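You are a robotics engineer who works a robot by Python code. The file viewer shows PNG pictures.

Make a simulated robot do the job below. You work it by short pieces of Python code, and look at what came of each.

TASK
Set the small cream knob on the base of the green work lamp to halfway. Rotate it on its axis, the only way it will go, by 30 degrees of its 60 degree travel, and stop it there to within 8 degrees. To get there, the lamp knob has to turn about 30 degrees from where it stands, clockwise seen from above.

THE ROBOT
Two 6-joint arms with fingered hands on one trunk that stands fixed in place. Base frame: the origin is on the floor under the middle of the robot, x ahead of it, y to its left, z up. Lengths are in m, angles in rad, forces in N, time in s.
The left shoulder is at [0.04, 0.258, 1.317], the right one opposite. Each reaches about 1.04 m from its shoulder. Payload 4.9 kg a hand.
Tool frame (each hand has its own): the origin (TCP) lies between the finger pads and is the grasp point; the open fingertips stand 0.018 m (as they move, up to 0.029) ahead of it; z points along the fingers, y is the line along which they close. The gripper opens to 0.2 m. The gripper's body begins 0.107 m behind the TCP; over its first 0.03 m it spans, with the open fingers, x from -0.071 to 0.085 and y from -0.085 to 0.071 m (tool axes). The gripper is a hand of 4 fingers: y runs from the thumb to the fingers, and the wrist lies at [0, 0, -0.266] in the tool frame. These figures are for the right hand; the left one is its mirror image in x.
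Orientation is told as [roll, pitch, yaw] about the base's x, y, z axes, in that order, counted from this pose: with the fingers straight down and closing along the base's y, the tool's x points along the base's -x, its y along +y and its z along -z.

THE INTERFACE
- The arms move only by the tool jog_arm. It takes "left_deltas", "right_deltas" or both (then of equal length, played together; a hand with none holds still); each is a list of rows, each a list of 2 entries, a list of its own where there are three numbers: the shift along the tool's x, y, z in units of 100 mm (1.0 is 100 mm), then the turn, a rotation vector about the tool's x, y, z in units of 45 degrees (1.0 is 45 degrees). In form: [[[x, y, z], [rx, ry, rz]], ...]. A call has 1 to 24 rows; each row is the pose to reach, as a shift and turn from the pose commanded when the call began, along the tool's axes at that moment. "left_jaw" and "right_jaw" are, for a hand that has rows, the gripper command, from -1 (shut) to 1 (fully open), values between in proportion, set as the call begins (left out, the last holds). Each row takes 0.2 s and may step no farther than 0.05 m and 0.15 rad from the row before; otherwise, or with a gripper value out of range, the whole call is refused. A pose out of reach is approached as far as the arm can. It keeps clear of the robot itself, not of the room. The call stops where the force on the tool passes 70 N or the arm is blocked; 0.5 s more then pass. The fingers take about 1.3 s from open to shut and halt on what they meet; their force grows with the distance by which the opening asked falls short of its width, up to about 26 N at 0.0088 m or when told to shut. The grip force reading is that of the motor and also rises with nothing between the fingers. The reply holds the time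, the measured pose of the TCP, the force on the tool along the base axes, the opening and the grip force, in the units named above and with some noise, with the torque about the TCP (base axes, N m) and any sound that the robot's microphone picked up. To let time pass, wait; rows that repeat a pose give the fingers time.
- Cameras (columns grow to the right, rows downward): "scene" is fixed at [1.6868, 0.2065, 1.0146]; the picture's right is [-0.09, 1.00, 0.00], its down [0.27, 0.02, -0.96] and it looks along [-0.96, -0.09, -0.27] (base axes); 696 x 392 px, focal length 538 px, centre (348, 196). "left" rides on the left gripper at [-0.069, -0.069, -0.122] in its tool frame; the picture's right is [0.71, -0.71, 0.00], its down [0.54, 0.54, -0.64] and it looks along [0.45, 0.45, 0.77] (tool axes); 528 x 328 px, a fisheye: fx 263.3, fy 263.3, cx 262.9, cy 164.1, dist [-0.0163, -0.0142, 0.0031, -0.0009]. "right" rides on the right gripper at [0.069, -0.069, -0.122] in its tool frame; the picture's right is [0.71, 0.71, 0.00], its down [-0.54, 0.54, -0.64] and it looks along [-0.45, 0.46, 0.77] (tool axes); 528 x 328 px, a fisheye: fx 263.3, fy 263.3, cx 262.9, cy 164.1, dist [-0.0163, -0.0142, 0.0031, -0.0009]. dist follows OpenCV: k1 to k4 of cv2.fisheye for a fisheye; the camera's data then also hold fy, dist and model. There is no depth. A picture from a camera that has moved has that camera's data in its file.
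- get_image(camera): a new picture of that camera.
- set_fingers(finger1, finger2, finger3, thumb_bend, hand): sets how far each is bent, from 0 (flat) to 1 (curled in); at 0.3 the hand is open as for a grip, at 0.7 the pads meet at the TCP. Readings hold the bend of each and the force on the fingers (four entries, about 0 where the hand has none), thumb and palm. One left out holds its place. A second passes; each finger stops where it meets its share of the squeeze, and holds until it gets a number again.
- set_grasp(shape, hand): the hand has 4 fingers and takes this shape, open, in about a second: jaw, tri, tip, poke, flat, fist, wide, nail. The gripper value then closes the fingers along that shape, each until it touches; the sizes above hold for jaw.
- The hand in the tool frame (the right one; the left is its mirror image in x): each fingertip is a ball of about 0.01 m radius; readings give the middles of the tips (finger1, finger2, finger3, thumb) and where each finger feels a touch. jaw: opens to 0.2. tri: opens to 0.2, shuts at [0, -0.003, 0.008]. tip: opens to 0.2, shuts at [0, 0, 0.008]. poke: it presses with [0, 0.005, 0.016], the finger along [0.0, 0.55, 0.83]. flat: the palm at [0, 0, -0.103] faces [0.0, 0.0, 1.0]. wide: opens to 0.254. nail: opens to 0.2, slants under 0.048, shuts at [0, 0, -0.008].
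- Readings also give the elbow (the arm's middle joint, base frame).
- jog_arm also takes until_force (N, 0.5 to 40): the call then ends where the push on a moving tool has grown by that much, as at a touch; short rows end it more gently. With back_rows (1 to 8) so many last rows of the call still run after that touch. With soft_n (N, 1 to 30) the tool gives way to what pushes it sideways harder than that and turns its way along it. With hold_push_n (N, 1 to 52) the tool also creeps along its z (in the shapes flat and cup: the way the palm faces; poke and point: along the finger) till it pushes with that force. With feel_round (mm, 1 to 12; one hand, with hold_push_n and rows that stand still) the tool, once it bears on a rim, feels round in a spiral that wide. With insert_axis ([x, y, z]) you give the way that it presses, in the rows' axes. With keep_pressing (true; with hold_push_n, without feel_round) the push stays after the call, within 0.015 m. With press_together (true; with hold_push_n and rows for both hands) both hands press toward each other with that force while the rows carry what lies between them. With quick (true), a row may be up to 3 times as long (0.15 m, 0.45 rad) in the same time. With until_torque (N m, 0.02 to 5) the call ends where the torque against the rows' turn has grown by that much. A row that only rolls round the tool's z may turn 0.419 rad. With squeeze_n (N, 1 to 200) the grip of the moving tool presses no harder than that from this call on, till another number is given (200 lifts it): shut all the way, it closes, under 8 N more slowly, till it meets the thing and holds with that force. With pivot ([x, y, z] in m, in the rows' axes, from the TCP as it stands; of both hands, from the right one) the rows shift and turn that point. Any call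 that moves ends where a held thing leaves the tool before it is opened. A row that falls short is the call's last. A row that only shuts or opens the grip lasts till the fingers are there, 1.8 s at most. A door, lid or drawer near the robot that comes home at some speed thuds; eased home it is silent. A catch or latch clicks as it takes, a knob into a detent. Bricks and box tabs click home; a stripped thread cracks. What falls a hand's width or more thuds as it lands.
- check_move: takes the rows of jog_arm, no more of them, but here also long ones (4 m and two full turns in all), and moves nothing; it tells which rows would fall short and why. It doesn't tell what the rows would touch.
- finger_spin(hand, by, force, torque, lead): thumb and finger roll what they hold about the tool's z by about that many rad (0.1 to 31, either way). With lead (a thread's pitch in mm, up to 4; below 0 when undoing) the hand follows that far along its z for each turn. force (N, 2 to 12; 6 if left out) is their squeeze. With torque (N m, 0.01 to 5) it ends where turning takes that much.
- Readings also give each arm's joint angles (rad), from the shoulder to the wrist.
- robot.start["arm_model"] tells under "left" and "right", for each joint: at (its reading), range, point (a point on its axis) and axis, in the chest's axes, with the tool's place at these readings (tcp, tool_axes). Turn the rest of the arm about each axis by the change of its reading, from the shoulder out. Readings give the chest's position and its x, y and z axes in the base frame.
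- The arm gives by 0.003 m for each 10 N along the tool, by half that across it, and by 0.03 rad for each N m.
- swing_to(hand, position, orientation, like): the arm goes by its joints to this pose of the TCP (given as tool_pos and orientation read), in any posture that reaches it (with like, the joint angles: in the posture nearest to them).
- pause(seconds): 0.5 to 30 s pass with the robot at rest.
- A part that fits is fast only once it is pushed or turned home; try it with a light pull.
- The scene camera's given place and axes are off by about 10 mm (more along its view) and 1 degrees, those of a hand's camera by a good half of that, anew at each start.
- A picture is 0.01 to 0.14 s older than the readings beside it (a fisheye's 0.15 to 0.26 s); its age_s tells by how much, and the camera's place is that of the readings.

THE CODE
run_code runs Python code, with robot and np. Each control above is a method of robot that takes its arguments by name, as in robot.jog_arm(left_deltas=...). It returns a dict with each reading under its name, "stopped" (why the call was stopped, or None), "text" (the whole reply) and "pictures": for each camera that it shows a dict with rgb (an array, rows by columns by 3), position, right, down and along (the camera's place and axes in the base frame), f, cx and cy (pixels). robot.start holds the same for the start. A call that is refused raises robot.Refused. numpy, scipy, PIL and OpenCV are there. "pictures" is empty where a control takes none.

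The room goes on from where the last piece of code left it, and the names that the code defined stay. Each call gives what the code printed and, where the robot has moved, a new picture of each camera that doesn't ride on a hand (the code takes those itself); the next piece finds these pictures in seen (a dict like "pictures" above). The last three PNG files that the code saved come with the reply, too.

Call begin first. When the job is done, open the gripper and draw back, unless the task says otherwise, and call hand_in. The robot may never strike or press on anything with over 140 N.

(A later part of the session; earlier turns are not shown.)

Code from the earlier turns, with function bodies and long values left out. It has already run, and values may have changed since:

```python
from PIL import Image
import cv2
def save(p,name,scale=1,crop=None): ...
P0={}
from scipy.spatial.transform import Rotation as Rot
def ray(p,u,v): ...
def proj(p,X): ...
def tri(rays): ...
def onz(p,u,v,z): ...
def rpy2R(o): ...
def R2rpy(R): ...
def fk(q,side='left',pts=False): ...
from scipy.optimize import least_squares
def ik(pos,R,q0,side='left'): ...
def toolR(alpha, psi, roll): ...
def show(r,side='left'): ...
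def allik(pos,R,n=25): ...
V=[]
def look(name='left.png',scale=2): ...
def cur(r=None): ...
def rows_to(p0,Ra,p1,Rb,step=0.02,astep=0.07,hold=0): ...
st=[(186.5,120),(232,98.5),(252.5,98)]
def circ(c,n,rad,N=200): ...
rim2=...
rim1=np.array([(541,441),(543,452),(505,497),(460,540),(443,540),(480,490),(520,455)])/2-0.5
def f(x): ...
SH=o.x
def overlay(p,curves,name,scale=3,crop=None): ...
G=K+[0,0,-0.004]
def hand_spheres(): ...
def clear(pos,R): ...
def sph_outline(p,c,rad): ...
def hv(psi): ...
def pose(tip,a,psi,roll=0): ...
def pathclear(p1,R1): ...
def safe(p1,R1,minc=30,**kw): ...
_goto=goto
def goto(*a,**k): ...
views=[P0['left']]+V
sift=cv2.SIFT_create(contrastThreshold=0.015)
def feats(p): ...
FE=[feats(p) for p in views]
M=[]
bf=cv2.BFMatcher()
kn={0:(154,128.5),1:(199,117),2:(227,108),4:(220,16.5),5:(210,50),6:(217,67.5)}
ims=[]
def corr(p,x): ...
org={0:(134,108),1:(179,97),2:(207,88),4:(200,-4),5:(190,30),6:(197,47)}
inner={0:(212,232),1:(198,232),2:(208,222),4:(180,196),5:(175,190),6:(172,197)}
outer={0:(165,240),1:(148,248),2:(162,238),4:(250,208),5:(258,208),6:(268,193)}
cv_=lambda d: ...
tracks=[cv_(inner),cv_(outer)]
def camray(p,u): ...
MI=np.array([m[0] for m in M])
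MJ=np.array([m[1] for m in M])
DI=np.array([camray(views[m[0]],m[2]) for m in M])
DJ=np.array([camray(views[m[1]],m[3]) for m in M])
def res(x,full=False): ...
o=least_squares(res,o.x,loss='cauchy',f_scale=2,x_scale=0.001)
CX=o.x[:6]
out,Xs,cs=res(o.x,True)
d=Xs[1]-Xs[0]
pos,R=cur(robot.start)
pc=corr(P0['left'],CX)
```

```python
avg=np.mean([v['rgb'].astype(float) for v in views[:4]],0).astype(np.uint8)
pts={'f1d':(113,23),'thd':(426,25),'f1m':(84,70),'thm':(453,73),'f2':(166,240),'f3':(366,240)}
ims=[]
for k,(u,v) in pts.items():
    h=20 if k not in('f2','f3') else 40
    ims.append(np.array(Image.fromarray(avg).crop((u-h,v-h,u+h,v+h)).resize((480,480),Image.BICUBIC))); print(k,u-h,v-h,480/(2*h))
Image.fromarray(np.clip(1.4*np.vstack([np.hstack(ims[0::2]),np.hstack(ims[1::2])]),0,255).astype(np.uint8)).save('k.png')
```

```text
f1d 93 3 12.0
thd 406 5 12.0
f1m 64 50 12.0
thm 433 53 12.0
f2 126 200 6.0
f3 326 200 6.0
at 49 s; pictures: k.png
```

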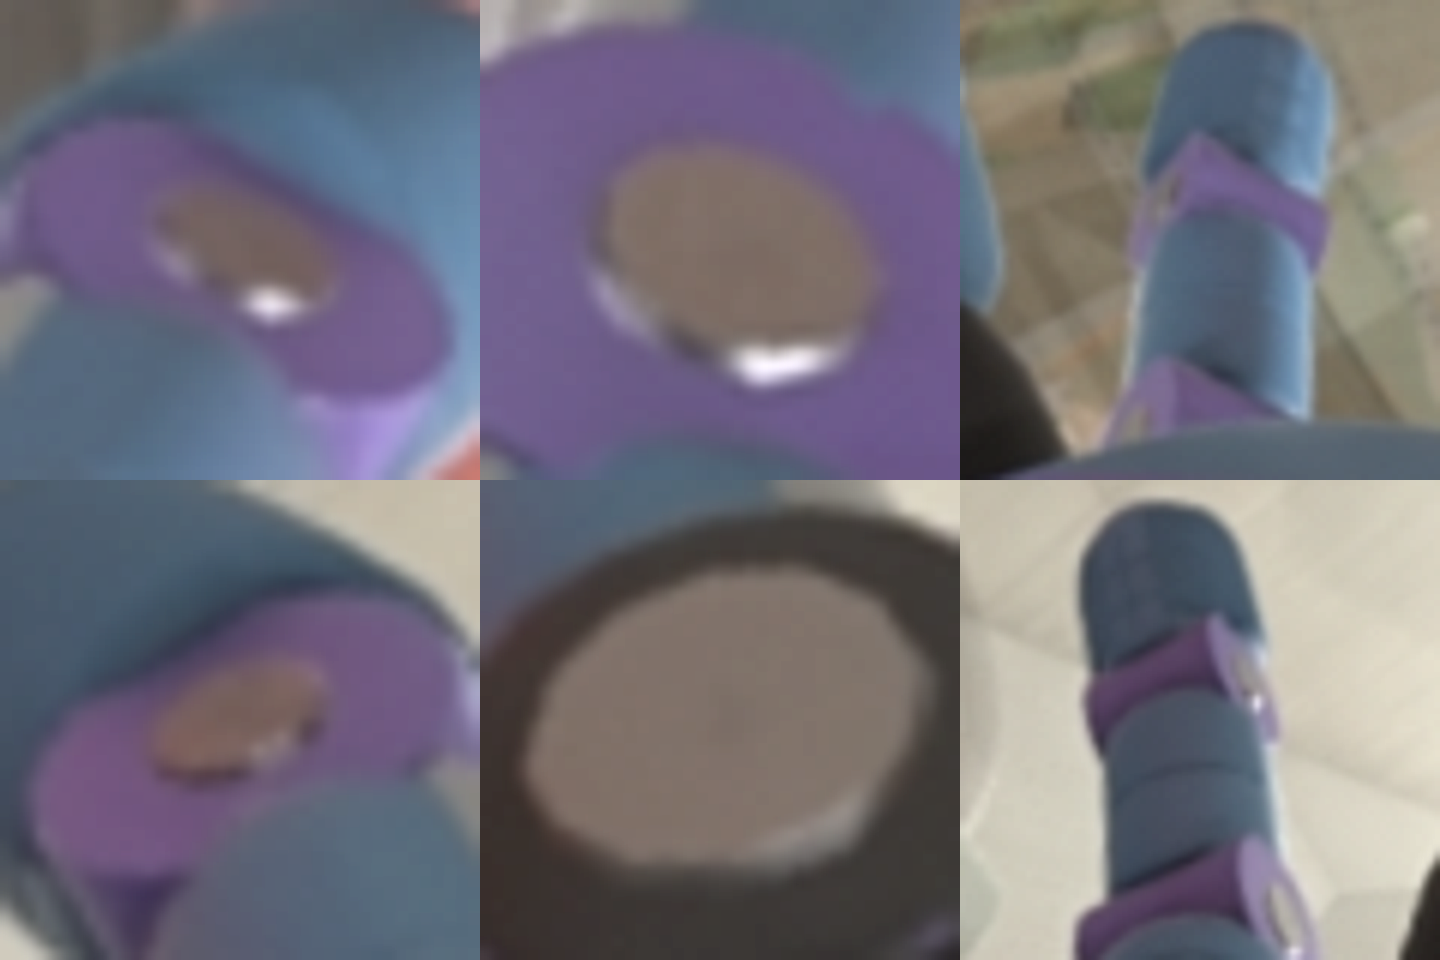

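```python
pos0,Rt0=cur(robot.start)
# nominal camera in tool frame
ctool=dict(P0['left']); 
zc=np.array([0.45,0.45,0.77]); 
RR=[];
for p,(pp,Rt) in [(P0['left'],(pos0,Rt0))]:
    print(Rt.T@(p['position']-pp),Rt.T@p['right'],Rt.T@p['down'],Rt.T@p['along'])
el=np.arcsin(0.7655)
ctool['position']=np.array([-0.069,-0.069,-0.122]); ctool['right']=np.array([1,-1,0])/2**.5
ctool['along']=np.array([np.cos(el)/2**.5,np.cos(el)/2**.5,np.sin(el)]); ctool['down']=np.cross(ctool['along'],ctool['right'])
hub_d=np.array([(113.2,22.5),(425.5,24.1),(160.2,233.3),(373.5,233.7)]); hub_m=np.array([(85.2,69.9),(452.9,71.8),(154.3,271.2),(379.3,272.3)])
def hubs(h): a,w,c=h; return np.array([(-a,-w,c),(-w,-a,c),(-w,a,c),(a,-w,c)])
def res2(y):
    x=y[6:]; c=corr(ctool,x[:6])
    return np.r_[res(x),((proj(c,hubs(y[:3]))-hub_d)/0.5).ravel(),((proj(c,hubs(y[3:6]))-hub_m)/1.0).ravel(),(y[0]-0.11)/0.004]
o2=least_squares(res2,np.r_[0.11,0.012,-0.012,0.095,0.012,-0.05,o.x],loss='soft_l1',f_scale=2,x_scale=0.001)
o2=least_squares(res2,o2.x,loss='cauchy',f_scale=3,x_scale=0.001)
print(o2.x[:12],o2.fun[-17:].round(1))
CX=o2.x[6:12]
out,Xs,cs=res(o2.x[6:],True);print(np.median(abs(out[0])),(abs(out[0])<2).mean(),out[1].round(1),out[2].round(1),Xs)
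print('sd',np.sqrt(np.diag(np.linalg.inv(o2.jac.T@o2.jac)))[6:12])
pc=corr(P0['left'],CX)
overlay(pc,[sph_outline(pc,pos0+Rt0@np.array(t),0.01) for t in robot.start['left_fingertips']],'o2.png',2)
VC=[corr(p,CX) for p in V]
def f(x):
    C=circ(x[:3],[x[3],x[4],1],x[5],1500); res=[]
    for p,pts in [(VC[2],rim2),(VC[1],rim1)]:
        U=proj(p,C); res+=[np.min(np.linalg.norm(U-q,axis=1)) for q in pts]
    return np.array(res)
oo=least_squares(f,SH,diff_step=1e-3); print('shade',oo.x,oo.fun.round(1))
print('stem',tri([ray(VC[i],*st[i]) for i in range(3)]+[ray(VC[4],185,14.5)]))
print('handle foot',tri([ray(VC[3],255,20),ray(VC[4],211,87),ray(VC[5],203,121),ray(VC[6],221,150)]))
print('handle bend',tri([ray(VC[3],243,22),ray(VC[4],193,93),ray(VC[5],184,132)]))
```

```text
[-0.0706 -0.0681 -0.1213] [ 0.7075 -0.7067 -0.001 ] [ 0.5409  0.5424 -0.6428] [0.4547 0.4542 0.766 ]
[ 0.1068  0.0098 -0.0135  0.0932  0.0106 -0.0519 -0.0028  0.0023  0.0047 -0.0104 -0.0034 -0.0016] [-1.5 -0.5 -0.5  2.2 -0.7 -0.4  0.8 -1.5  0.9 -0.8  0.9  0.6  0.7  0.9  0.4 -0.7 -0.8]
0.6231737132862751 0.76953125 [-0.8  0.7  1.  -2.6 -0.2  2.4  0.1  0.2  0.9  0.1 -0.6  1.4] [-1.   0.4  0.4 -1.3 -0.1  0.6  0.8 -0.8 -0.7 -0.1 -1.4  1.2] [array([0.725 , 0.1252, 0.5536]), array([0.7169, 0.1218, 0.5533])]
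sd [0.0002 0.001  0.0011 0.0011 0.0012 0.0012]
shade [0.6877 0.112  0.7478 0.2436 0.0879 0.0522] [0.1 0.3 0.1 0.3 0.2 0.1 0.2 0.1 0.  0.7 0.1 0.3 1.1 0.5 0.6 0.1 0.7 0.5 0.7]
stem (array([0.7874, 0.1498, 0.5405]), [0.0007797636944500895, 0.0022827912145730665, 0.000960595213047263, 0.001592230530333458])
handle foot (array([0.7147, 0.195 , 0.5109]), [0.0009583199350129686, 0.0009268698122991993, 0.0007902974895294756, 0.0011272916880916098])
handle bend (array([0.7102, 0.2056, 0.5342]), [0.0005473417785406182, 0.0009082619017987837, 0.0004870850959588097])
at 49 s; pictures: o2.png
```

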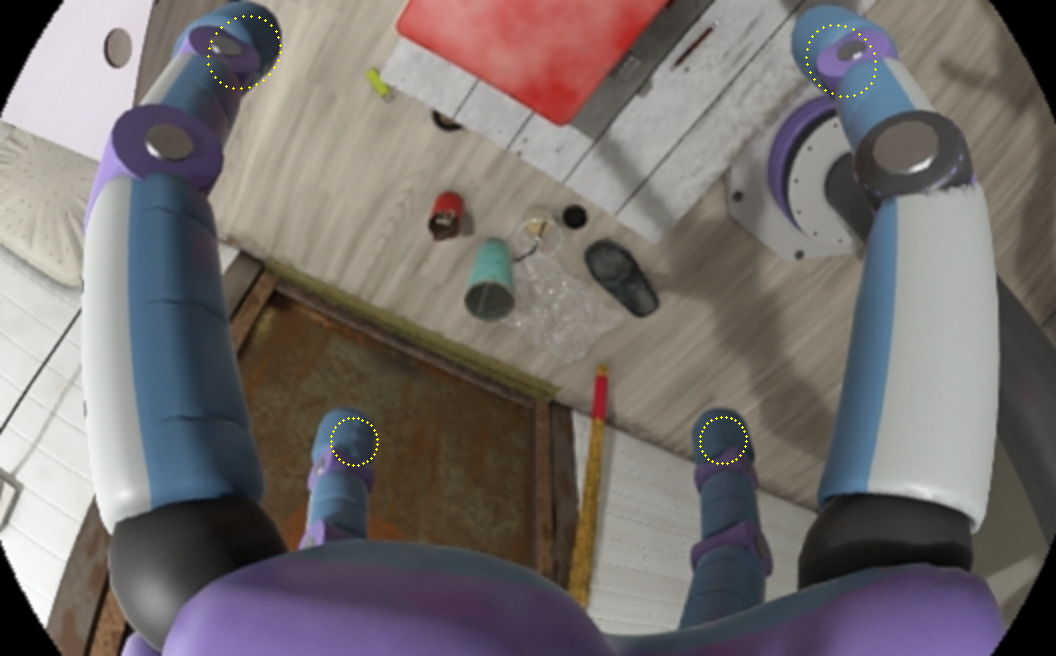

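```python
SH=oo.x; nS=np.array([SH[3],SH[4],1]);nS/=np.linalg.norm(nS)
SHADE=np.vstack([circ(SH[:3]+nS*h,nS,rr,60) for h,rr in [(0,.0525),(.015,.044),(.03,.035),(.045,.026),(.06,.019),(.075,.019),(.09,.019)]])
STEM=np.array([[0.7874,0.150,z] for z in np.linspace(0.535,0.73,40)]+list(np.linspace([0.7874,0.15,0.73],[0.73,0.128,0.82],20)))
KT=np.array([0.7252,0.1253,0.553])
def zoomov(p,curves,c,h=20,sc=10):
    u,v=proj(p,c)[0]; x0,y0=int(u)-h,int(v)-h
    im=np.array(Image.fromarray(p['rgb']).crop((x0,y0,x0+2*h,y0+2*h)).resize((2*h*sc,2*h*sc),Image.BICUBIC))
    for C,col in curves:
        for w in (proj(p,C)-[x0,y0]+0.5)*sc: cv2.circle(im,(int(round(w[0])),int(round(w[1]))),1,col,-1)
    return im
cur_=[(circ(KT,[0,0,1],0.0105,40),(255,255,0)),(circ(KT-[0,0,0.007],[0,0,1],0.0105,40),(255,0,0)),(circ(KT-[0,0,0.018],[0,0,1],0.005,20),(0,255,255))]
ims=[zoomov(cs[i+1],cur_,KT-[0,0,0.004],22) for i in [0,1,2,4,5,6]]
Image.fromarray(np.vstack([np.hstack(ims[:3]),np.hstack(ims[3:])])).save('k.png')
def topview(p,c,half=0.016,n=320):
    g=np.linspace(half,-half,n); X,Y=np.meshgrid(g,g,indexing='ij')  # up = +x, left = +y
    U=proj(p,np.c_[c[0]+X.ravel(),c[1]+Y.ravel(),np.full(n*n,c[2])]).astype(np.float32)
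    return cv2.remap(p['rgb'],U[:,0].reshape(n,n),U[:,1].reshape(n,n),cv2.INTER_CUBIC),X,Y
def pointer(p,c):
    im,X,Y=topview(p,c); g=im.astype(float).mean(2)
    bg=cv2.morphologyEx(g.astype(np.float32),cv2.MORPH_CLOSE,cv2.getStructuringElement(cv2.MORPH_ELLIPSE,(45,45)))
    w=np.clip((bg-g)/bg-0.25,0,None)*(np.hypot(X,Y)<0.0115)
    n,lab=cv2.connectedComponents((w>0).astype(np.uint8)); k=1+np.argmax([w[lab==i].sum() for i in range(1,n)]); w=w*(lab==k)
    m=np.array([(w*X).sum(),(w*Y).sum()])/w.sum(); D=np.stack([X-m[0],Y-m[1]]); C=np.einsum('iab,jab,ab->ij',D,D,w)/w.sum()
    e=np.linalg.eigh(C)[1][:,1]; e=e*np.sign(-e[0])
    return np.degrees(np.arctan2(e[1],e[0]))%360,m+c[:2],im
T=[]
for i in [4,5,6]:
    a,m,im=pointer(VC[i],KT); print(i,round(a,1),m); T.append(im)
Image.fromarray(np.hstack(T)).save('t.png')
```

```text
code21:22: RuntimeWarning: invalid value encountered in divide
  w=np.clip((bg-g)/bg-0.25,0,None)*(np.hypot(X,Y)<0.0115)
4 nan [nan nan]
5 200.9 [0.7216 0.1236]
6 201.1 [0.7213 0.1219]
at 49 s; pictures: k.png, t.png
```

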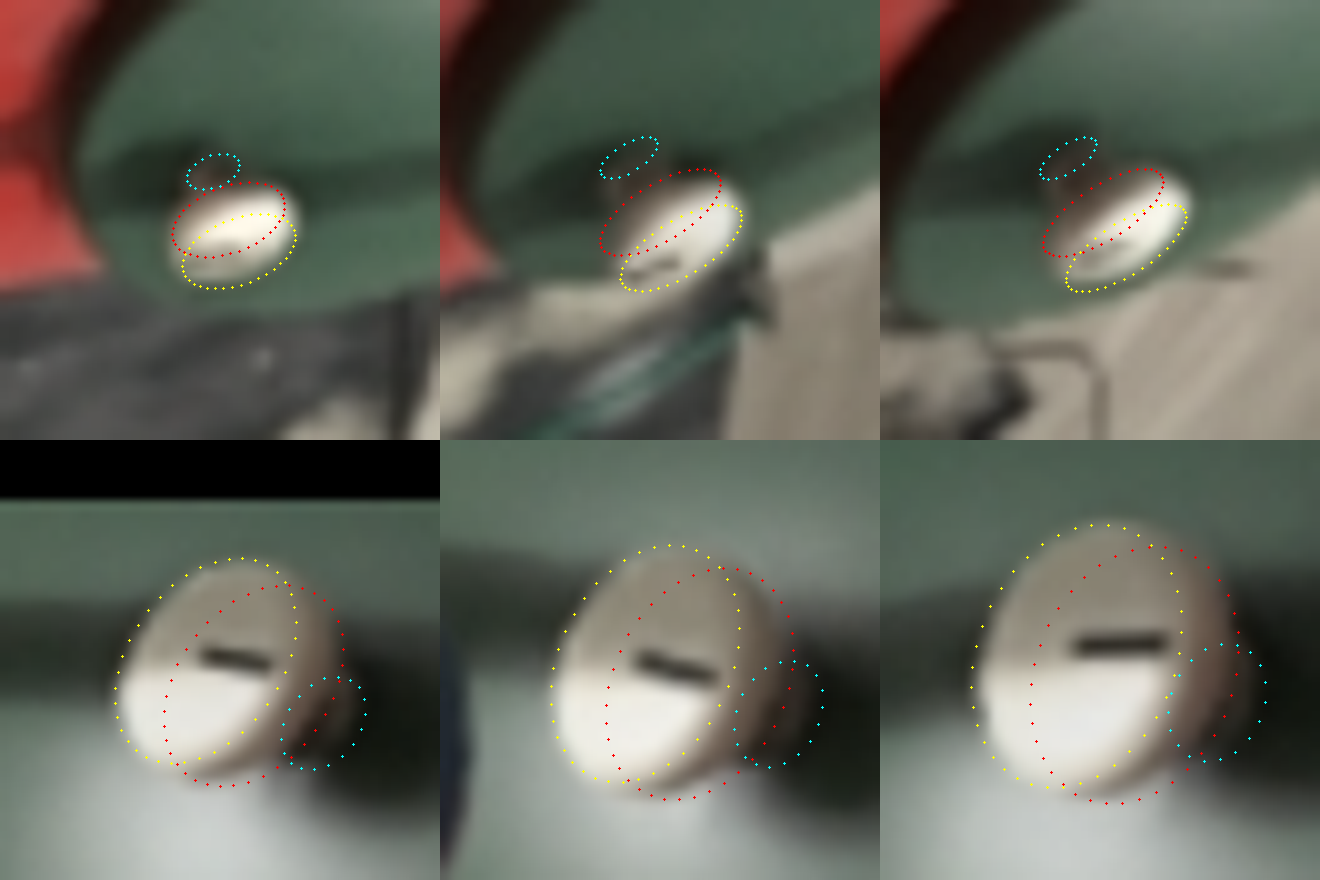

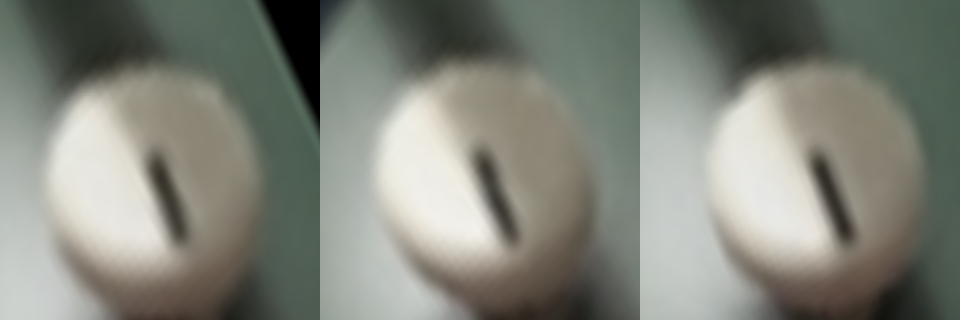

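```python
G=np.array([0.7252,0.1250,0.5495])
last=robot.pause(seconds=0.5); p0,Ra=cur(last)
def rel(p1,Rb): return [(Ra.T@(p1-p0)*10).tolist(),(Rot.from_matrix(Ra.T@Rb).as_rotvec()/(np.pi/4)).tolist()]
for a in [42,44]:
    seq=[pose(G-0.05*hv(-10)+[0,0,0.008],a,-10),pose(G-0.03*hv(0)+[0,0,0.005],a,0),pose(G-0.015*hv(4),a,4)]+[pose(G,a,psi) for psi in [4,1,-2,-5,-8,-11,-14,-17,-20,-23,-26,-28]]
    c=robot.check_move(left_deltas=[rel(*x) for x in seq]); print(a,c['text'][:700])
    q=np.array(last['left_joint angles'])
    for x in seq:
        q,e=ik(*x,q); print(q.round(2),round(e*1000,1),clear(*x))
```

```text
42 left hand would fall short: row 2, 3, 4, 5, 6 (row 2: the arm would meet the robot's body; short by 0.018 m and 0.14 rad; another posture of the arm reaches the last pose)
left fingertips at the last pose, as now bent (base frame): [[0.773, 0.099, 0.599], [0.748, 0.166, 0.55], [0.704, 0.136, 0.617], [0.703, 0.083, 0.55]]
[ 0.22 -0.14  0.    0.89  0.09 -0.45  1.51] 0.0 [32, 1, 57, 2]
[ 0.32 -0.19  0.    0.73 -0.43 -0.41  2.1 ] 0.0 [28, 1, 39, 2]
[ 0.42 -0.2   0.    0.56 -0.71 -0.39  2.44] 0.0 [28, 1, 25, 2]
[ 0.52 -0.19  0.    0.4  -0.85 -0.34  2.58] 0.0 [21, 0, 13, 2]
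[ 0.5  -0.18  0.    0.44 -0.69 -0.32  2.37] 0.0 [21, 0, 14, 2]
[ 0.48 -0.17  0.    0.47 -0.52 -0.3   2.15] 0.0 [22, 0, 16, 2]
[ 0.47 -0.16  0.    0.49 -0.33 -0.29  1.92] 0.0 [23, 0, 18, 2]
[ 0.47 -0.15  0.    0.5  -0.13 -0.28  1.69] 0.0 [24, 0, 20, 2]
[ 0.47 -0.13  0.    0.5   0.07 -0.29  1.47] 0.0 [25, 0, 22, 2]
[ 0.47 -0.12  0.    0.5   0.25 -0.3   1.26] 0.0 [26, 0, 24, 2]
[ 0.48 -0.11  0.    0.49  0.42 -0.32  1.07] 0.0 [27, 1, 26, 2]
[ 0.5  -0.09  0.    0.47  0.57 -0.34  0.9 ] 0.0 [27, 1, 28, 2]
[ 0.52 -0.08  0.    0.44  0.71 -0.37  0.75] 0.0 [27, 1, 30, 2]
[ 0.54 -0.07  0.    0.4   0.84 -0.4   0.61] 0.0 [28, 1, 31, 4]
[ 0.57 -0.06  0.    0.35  0.92 -0.41  0.51] 0.0 [28, 1, 30, 4]
44 left hand would fall short: row 2, 3, 4, 5, 6, 7 (row 2: the arm would meet the robot's body; short by 0.017 m and 0.122 rad; another posture of the arm reaches the last pose)
left fingertips at the last pose, as now bent (base frame): [[0.772, 0.1, 0.601], [0.748, 0.166, 0.55], [0.702, 0.137, 0.616], [0.703, 0.083, 0.55]]
[ 0.21 -0.14  0.    0.89  0.1  -0.4   1.47] 0.0 [35, 1, 58, 2]
[ 0.31 -0.19  0.    0.73 -0.51 -0.36  2.15] 0.0 [31, 1, 40, 2]
[ 0.41 -0.2   0.    0.55 -0.84 -0.35  2.54] 0.0 [31, 1, 26, 2]
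[ 0.51 -0.2   0.    0.39 -1.02 -0.31  2.73] 0.0 [27, 1, 14, 2]
[ 0.49 -0.18  0.    0.43 -0.84 -0.28  2.5 ] 0.0 [27, 1, 15, 2]
[ 0.47 -0.17  0.    0.46 -0.64 -0.25  2.25] 0.0 [28, 1, 17, 2]
[ 0.46 -0.16  0.    0.48 -0.41 -0.23  1.98] 0.0 [28, 1, 19, 2]
[ 0.46 -0.14  0.    0.5  -0.16 -0.23  1.69] 0.0 [29, 1, 20, 2]
[ 0.46 -0.13  0.    0.5   0.1  -0.23  1.42] 0.0 [30, 1, 22, 2]
[ 0.46 -0.12  0.    0.5   0.32 -0.25  1.17] 0.0 [30, 1, 24, 2]
[ 0.47 -0.1   0.    0.48  0.52 -0.28  0.95] 0.0 [30, 1, 26, 2]
[ 0.49 -0.09  0.    0.46  0.69 -0.31  0.77] 0.0 [30, 1, 28, 2]
[ 0.51 -0.08  0.    0.43  0.84 -0.34  0.61] 0.0 [31, 1, 30, 2]
[ 0.53 -0.07  0.    0.39  0.97 -0.37  0.46] 0.0 [31, 1, 31, 4]
[ 0.56 -0.06  0.    0.34  1.06 -0.39  0.36] 0.0 [31, 1, 30, 4]
at 49 s; pictures: scene
```

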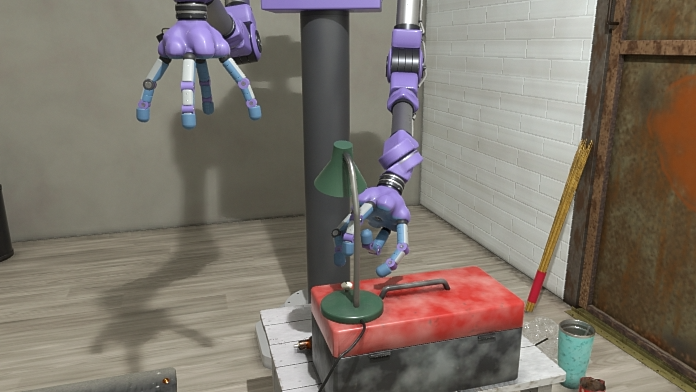

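```python
r=robot.set_fingers(hand='left',finger1=0.5,finger2=0.6,thumb_bend=0.6); r=robot.pause(seconds=0.6); print(r['left_fingertips'])
A=43
safe(*pose(G-0.035*hv(-11)+[0,0,0.005],A,-11),minc=22,step=0.008,astep=0.03,until_force=4,squeeze_n=5)
p=look('v.png'); pc=corr(p,CX)
a,m,im=pointer(pc,KT); print(a,m)
sc=robot.get_image(camera='scene')['pictures']['scene']; save(sc,'a.png',5,(290,130,450,330))
pos,R=cur(robot.pause(seconds=0.5))
overlay(pc,[circ(KT,[0,0,1],0.0105,40),circ(pos+0.008*R[:,2],[0,0,1],0.001,10)]+[sph_outline(pc,pos+R@np.array(t),0.01) for t in last['left_fingertips']],'o1.png',4,(140,20,400,240))
```

```text
[[-0.0595, 0.0005, 0.0079], [0.0001, 0.0352, 0.0082], [-0.0262, -0.0004, -0.0581], [-0.0005, -0.0353, 0.0082]]
clear (np.int64(31), np.int64(45))
goto: stopped None pos [0.6852 0.1336 0.5615] err mm [-0.3  0.9  1.1] ang err 0.39 F [-0.1, 0.8, 0.7] q [0.283, -0.133, 0.0, 0.796, 0.147, -0.401, 1.426]
200.55635847675268 [0.7222 0.1232]
at 55 s; pictures: scene, v.png, a.png, o1.png
```

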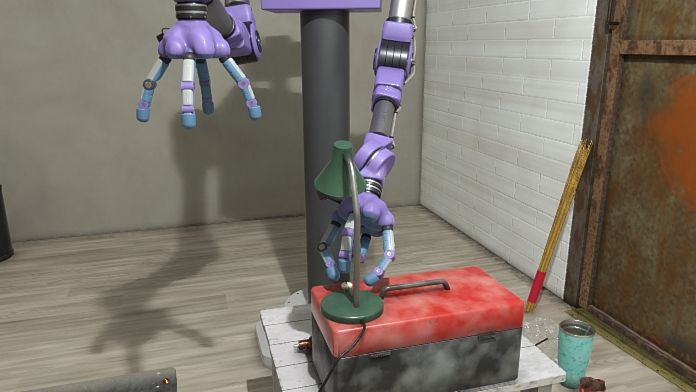

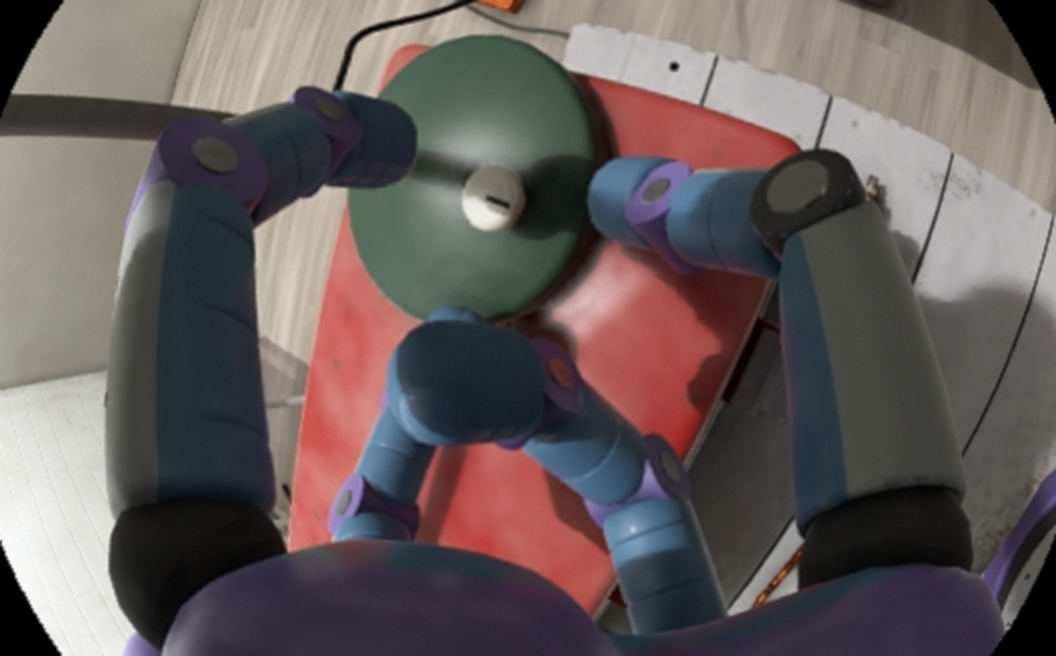

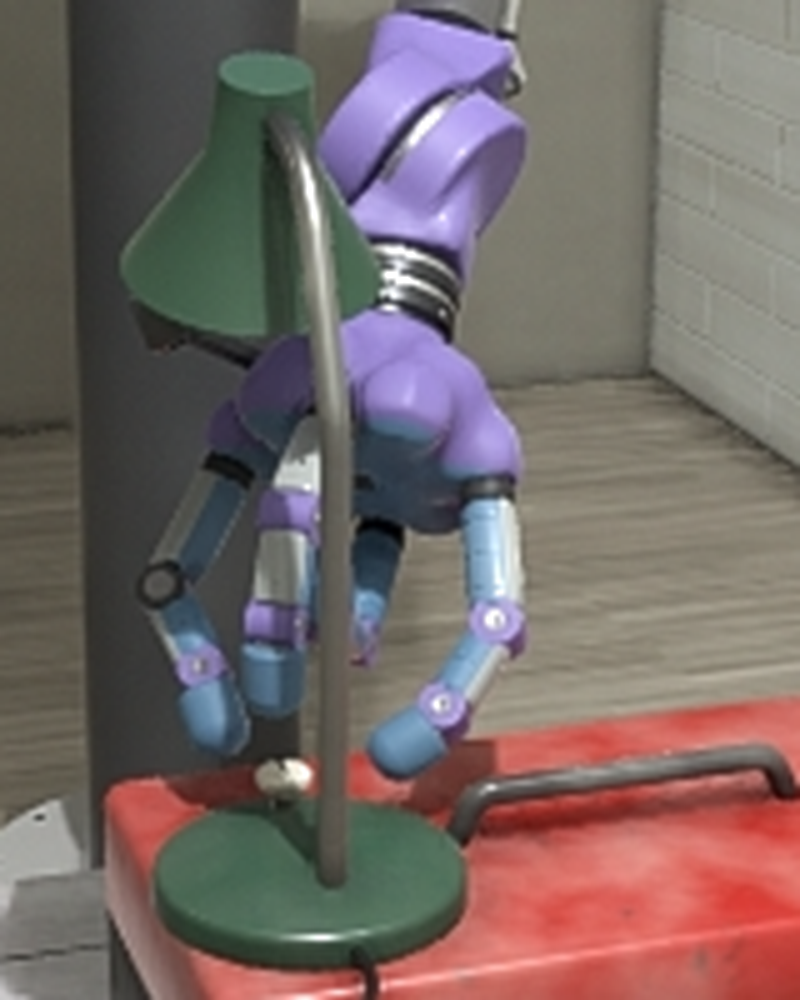

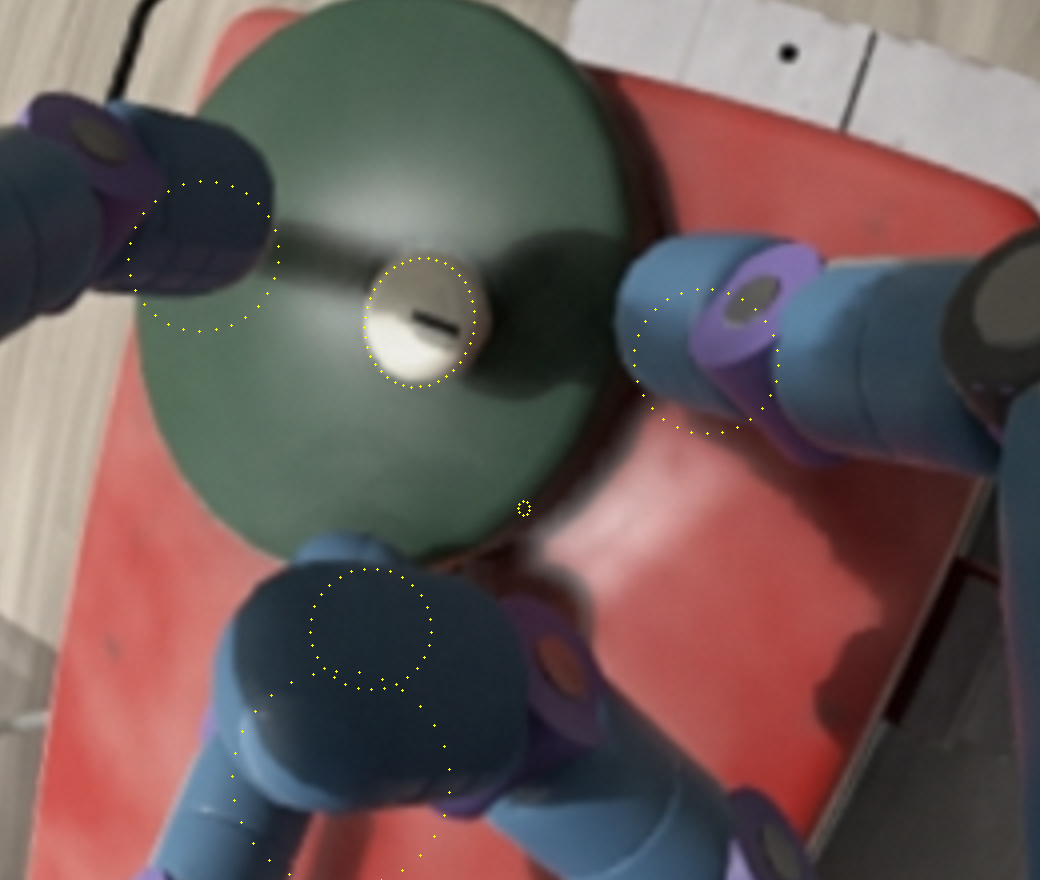

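```python
ct=corr(ctool,CX)
def onplane(p,u,v,ax,val):
    o,d=ray(p,u,v); return o+d*(val-o[ax])/d[ax]
print('thumb distal hub',onplane(ct,327.3,94.8,0,-0.0098),'mid hub',onplane(ct,401,95.5,0,-0.0106))
print('f1 distal hub',onplane(ct,98/4+139.5,138/4+19.5,1,-0.0098),'mid',onplane(ct,107,76.5,1,-0.0106))
print('f3 distal hub',onplane(ct,280,185,1,-0.0098),'mid',onplane(ct,335.5,233,1,-0.0106))
pt=dict(ct); pt['rgb']=V[-1]['rgb']
# section of the picture on the plane x=0 (thumb / finger2), and y=0
def section(p,ax,sc=6000):
    a=np.arange(-0.08,0.08,1/sc); z=np.arange(-0.06,0.04,1/sc); Z,Aa=np.meshgrid(z,a,indexing='ij')
    X=np.zeros((Z.size,3)); X[:,2]=Z.ravel(); X[:,ax]=Aa.ravel()
    U=proj(p,X).astype(np.float32); im=cv2.remap(p['rgb'],U[:,0].reshape(Z.shape),U[:,1].reshape(Z.shape),cv2.INTER_CUBIC)
    return im
overlay(pt,[sph_outline(pt,np.array(t),0.01) for t in last['left_fingertips']],'o1.png',4,(140,20,400,240))
# scene camera, corrected by the knob
pos,R=cur(robot.pause(seconds=0.5))
print('knob in scene',proj(sc,KT),'seen about',290+285/5-.5,130+768/5-.5)
print('tips in scene',proj(sc,np.array([pos+R@np.array(t) for t in last['left_fingertips']])))
print('seen f1',290+274/5-.5,130+688/5-.5,'f2',290+397/5-.5,130+750/5-.5,'th',290+220/5-.5,130+727/5-.5)
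save(sc,'a.png',12,(310,240,400,310))
```

```text
thumb distal hub [-0.0098 -0.0478 -0.0094] mid hub [-0.0106 -0.0731 -0.0446]
f1 distal hub [-0.0777 -0.0098 -0.0075] mid [-0.0861 -0.0106 -0.0482]
f3 distal hub [-0.0035 -0.0098 -0.0371] mid [ 0.0386 -0.0106 -0.044 ]
knob in scene [[351.296 291.982]] seen about 346.5 283.1
tips in scene [[350.7366 273.1176]
 [373.5445 285.5626]
 [359.9451 248.062 ]
 [339.805  281.2712]]
seen f1 344.3 267.1 f2 368.9 279.5 th 333.5 274.9
at 55 s; pictures: scene, o1.png, a.png
```

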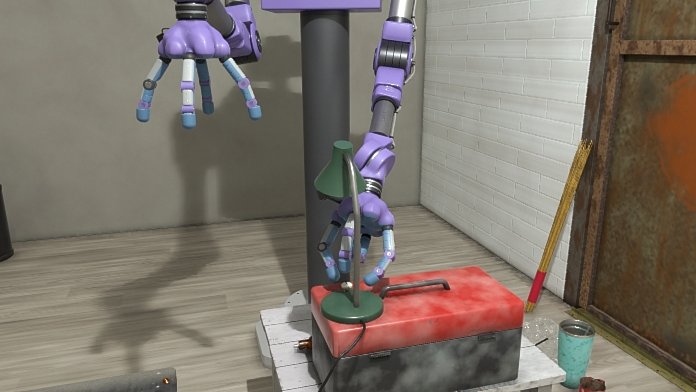

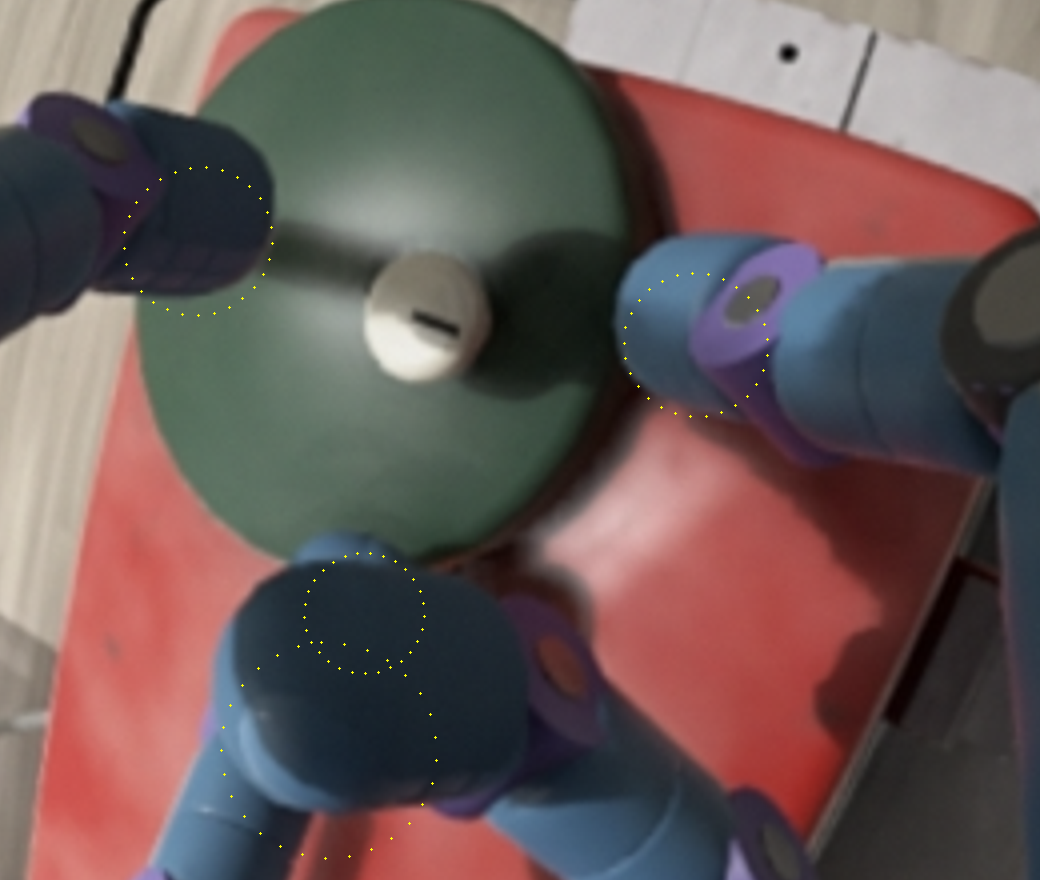

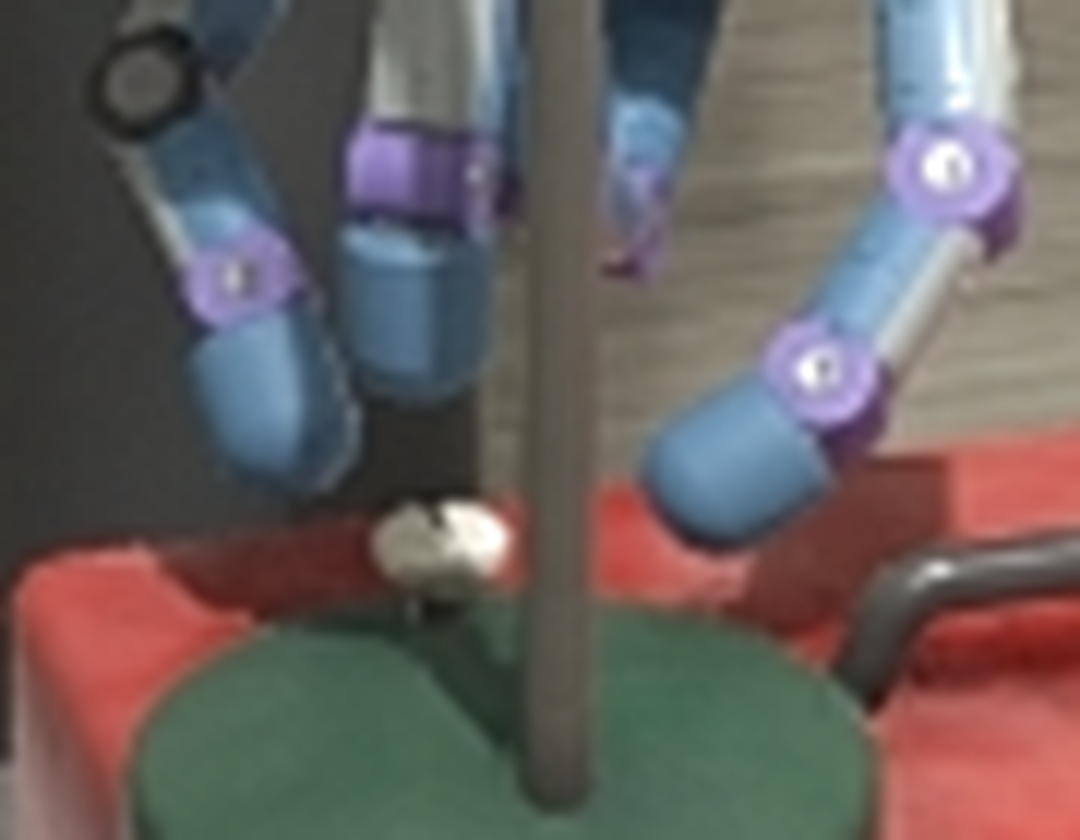

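```python
H=np.array([[-0.0098,-0.0478,-0.0094],[-0.0098,0.0478,-0.0094],[-0.0106,-0.0731,-0.0446],[-0.0106,0.0731,-0.0446]])
seenH=np.array([(237,275),(820,370),(143,82),(945,168)])/12+[310,240]-0.5
PS=[cur(robot.pause(seconds=0.5)) for i in range(4)]
print([x[0] for x in PS])
pos=np.mean([x[0] for x in PS],0); R=Rot.from_matrix([x[1] for x in PS]).mean().as_matrix()
print(seenH-proj(sc,H@R.T+pos))
print(np.array([440,528])/12+[310,240]-0.5-proj(sc,KT))
def toolcam(pos,R,rgb):
    c=dict(ct); c['rgb']=rgb
    c['position']=pos+R@ct['position']
    for k in ['right','down','along']: c[k]=R@ct[k]
    return c
for i in range(3):
    p=robot.get_image(camera='left')['pictures']['left']
    print(p['position']-(pos+R@np.array([-0.069,-0.069,-0.122])),pointer(toolcam(pos,R,p['rgb']),KT)[:2],pointer(corr(p,CX),KT)[:2])
```

```text
[array([0.685 , 0.1341, 0.5616]), array([0.685 , 0.134 , 0.5616]), array([0.685 , 0.134 , 0.5616]), array([0.685 , 0.134 , 0.5616])]
[[-5.3768 -8.4141]
 [-2.5115 -5.9466]
 [-5.0059 -7.0543]
 [-7.2912 -7.5086]]
[[-5.1294 -8.482 ]]
[ 0.0027 -0.0003 -0.0006] (np.float64(200.92455521451814), array([0.7199, 0.1238])) (np.float64(200.91255541151537), array([0.7223, 0.1232]))
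[ 0.0027 -0.0003 -0.0006] (np.float64(200.90760406431448), array([0.7199, 0.1238])) (np.float64(200.8999279622234), array([0.7222, 0.1232]))
[ 0.0027 -0.0003 -0.0006] (np.float64(200.8967240479692), array([0.7199, 0.1238])) (np.float64(200.88619458971087), array([0.7222, 0.1232]))
at 57 s; pictures: scene
```

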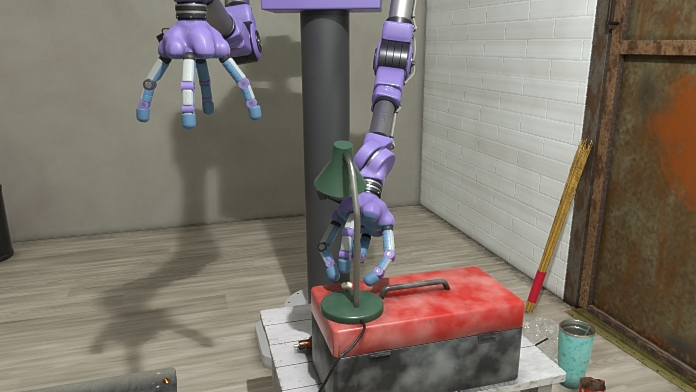

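```python
G=np.array([0.724,0.125,0.550])
safe(*pose(G,A,-9),minc=20,step=0.004,astep=0.02,until_force=3,hold=2)
def inspect(tag=''):
    global last
    p=look('v.png'); last=robot.pause(seconds=0.5); pos,R=cur(last); tc=toolcam(pos,R,p['rgb'])
    a,m,im=pointer(tc,KT); print('pointer',round(a,1),m,'pinch centre',pos+0.008*R[:,2]); show(last)
    sc=robot.get_image(camera='scene')['pictures']['scene']; save(sc,'a.png',12,(310,250,400,330))
    overlay(tc,[circ(pos+0.008*R[:,2]+[0,0,0.0037],[0,0,1],0.0105,40)]+[sph_outline(tc,pos+R@np.array(t),0.01) for t in [last['left_fingertips'][i] for i in (1,3)]],'o1.png',8,(200,80,340,200))
    return a,m,tc
_=inspect()
```

```text
clear (np.int64(28), np.int64(21))
goto: stopped stopped in row 9 (left hand): the force on the tool changed by as much as was asked; the commanded pose now lies on the row's line, as far along as the tool got pos [0.7132 0.1269 0.557 ] err mm [-5.4  1.   1.1] ang err 0.14 F [-0.7, 0.2, 3.2] q [0.421, -0.143, 0.0, 0.574, -0.049, -0.293, 1.599]
  !! left_touch: [-, [0.0061, 0.0316, 0.0177], -, -]
pointer 200.8 [0.7204 0.1232] pinch centre [0.7183 0.1259 0.5508]
t 61.2 stopped None
  tool_pos [0.7129, 0.1267, 0.5566]
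  orientation [0.004, -0.751, -0.158]
  ft_force [-0.6, -0.3, 3.3]
  wrist_torque [0.09, -0.03, 0.02]
  gripper_width 0.0541
  grip_force 1.6
  bend [0.5, 0.6, 1.0, 0.6]
  finger forces [0.0, 3.3, 0.1, 0.0, 0.0, 0.0]
  fingertips [[-0.0595, 0.0005, 0.0079], [-0.0001, 0.034, 0.0067], [-0.0262, -0.0004, -0.0581], [-0.0005, -0.0353, 0.0082]]
  joint angles [0.421, -0.143, 0.0, 0.572, -0.052, -0.291, 1.602]
at 61 s; pictures: scene, v.png, a.png, o1.png
```

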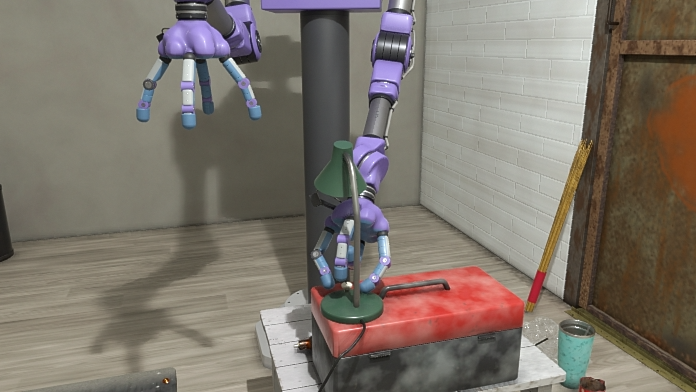

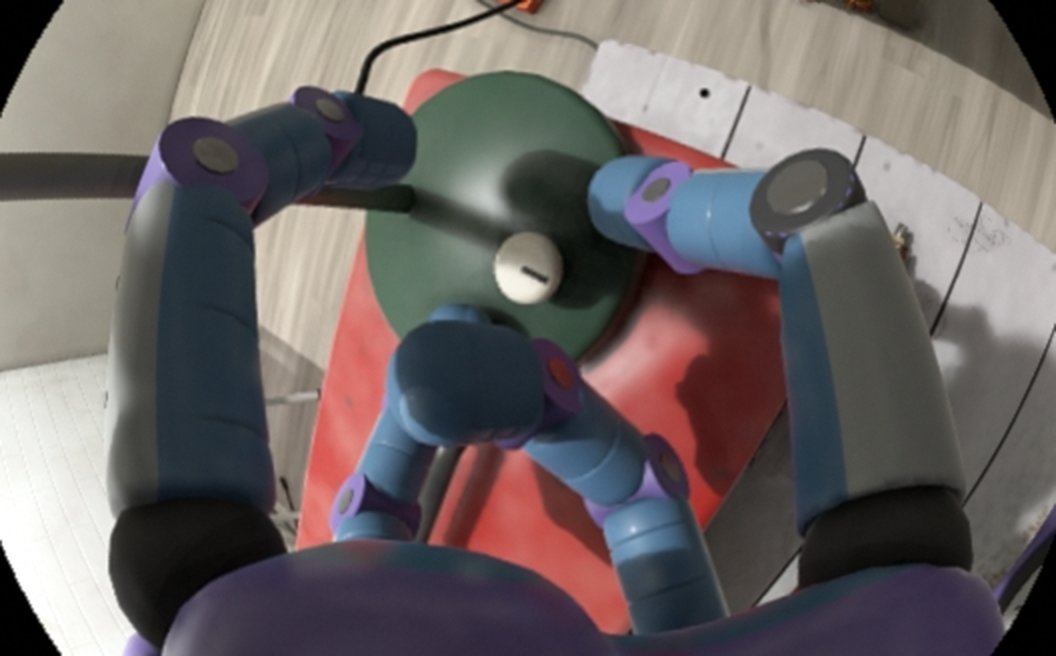

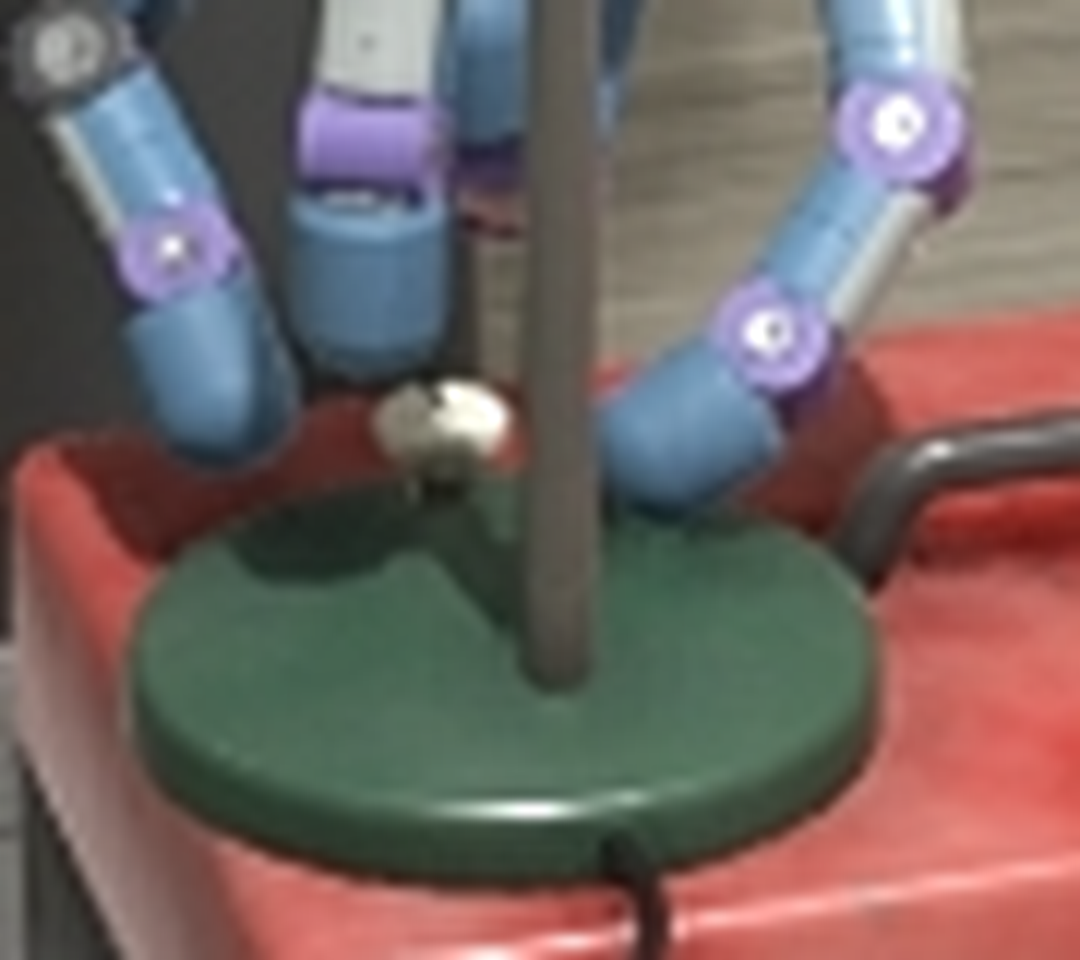

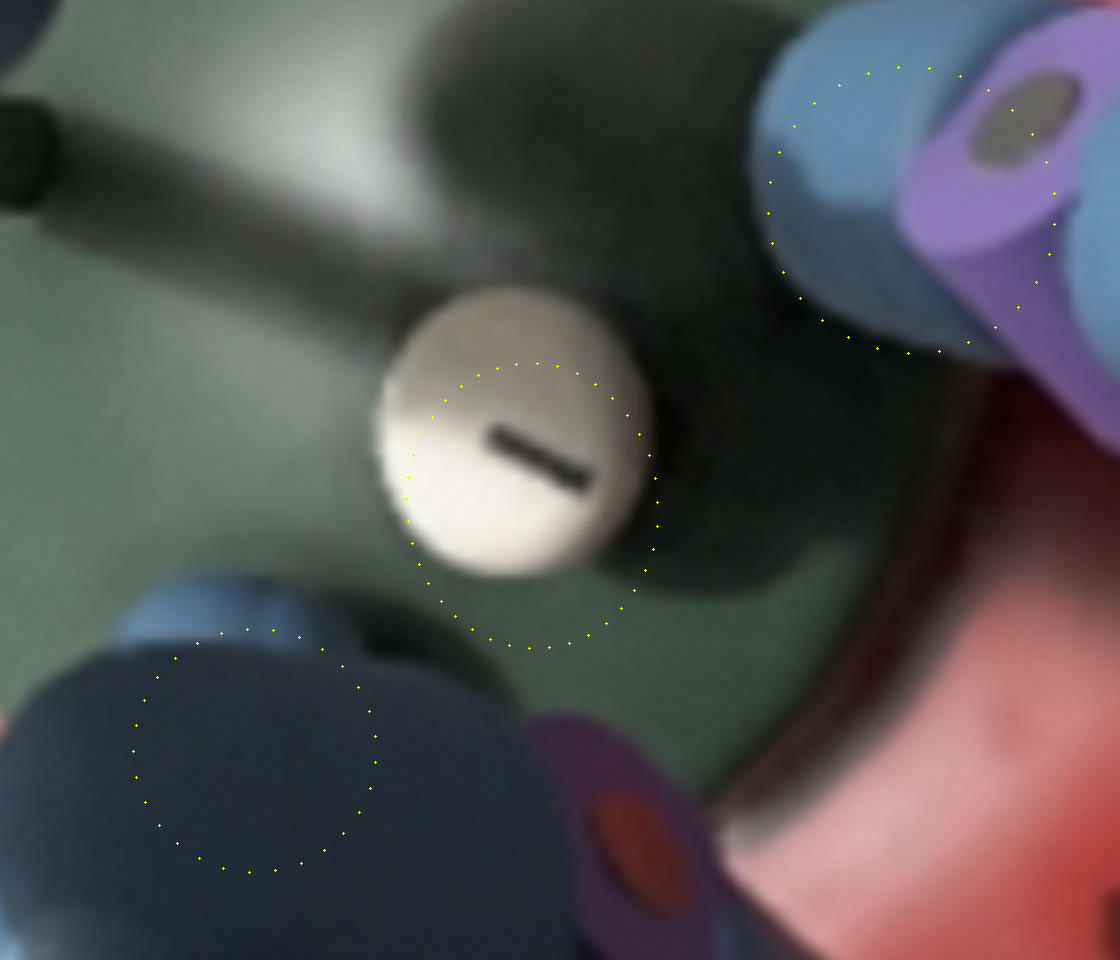

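```python
pos,R=cur(last); tip=pos+0.008*R[:,2]
goto(*pose(tip+[0,0,0.004],A,-9),step=0.002,hold=2)
print(last['left_finger forces'])
G=np.array([0.7238,0.1246,0.5540])
safe(*pose(G,A,-9),minc=18,step=0.002,astep=0.02,until_force=2.5,hold=2)
_=inspect()
```

```text
goto: stopped None pos [0.7144 0.1246 0.5603] err mm [ 1.5 -2.1 -0.3] ang err 0.15 F [-0.5, 0.1, -0.1] q [0.415, -0.145, 0.0, 0.588, -0.042, -0.305, 1.599]
[0.0, 0.0, 0.0, 0.0, 0.0, 0.0]
clear (np.int64(24), np.int64(22))
goto: stopped None pos [0.7175 0.1283 0.5587] err mm [-0.9  2.8 -1.2] ang err 0.15 F [0.1, 0.1, -0.6] q [0.433, -0.141, 0.0, 0.562, -0.037, -0.295, 1.592]
pointer 200.0 [0.7211 0.1244] pinch centre [0.7229 0.1275 0.5529]
t 65.6 stopped None
  tool_pos [0.7175, 0.1283, 0.5588]
  orientation [0.003, -0.749, -0.159]
  ft_force [0.0, 0.4, -0.6]
  wrist_torque [-0.01, -0.01, 0.02]
  gripper_width 0.0541
  grip_force 0.0
  bend [0.5, 0.6, 1.0, 0.6]
  finger forces [0.0, 0.0, 0.0, 0.0, 0.0, 0.1]
  fingertips [[-0.0595, 0.0005, 0.0079], [0.0001, 0.0354, 0.0079], [-0.0262, -0.0004, -0.0581], [-0.0005, -0.0353, 0.0082]]
  joint angles [0.433, -0.141, 0.0, 0.562, -0.037, -0.295, 1.592]
at 66 s; pictures: scene, v.png, a.png, o1.png
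```

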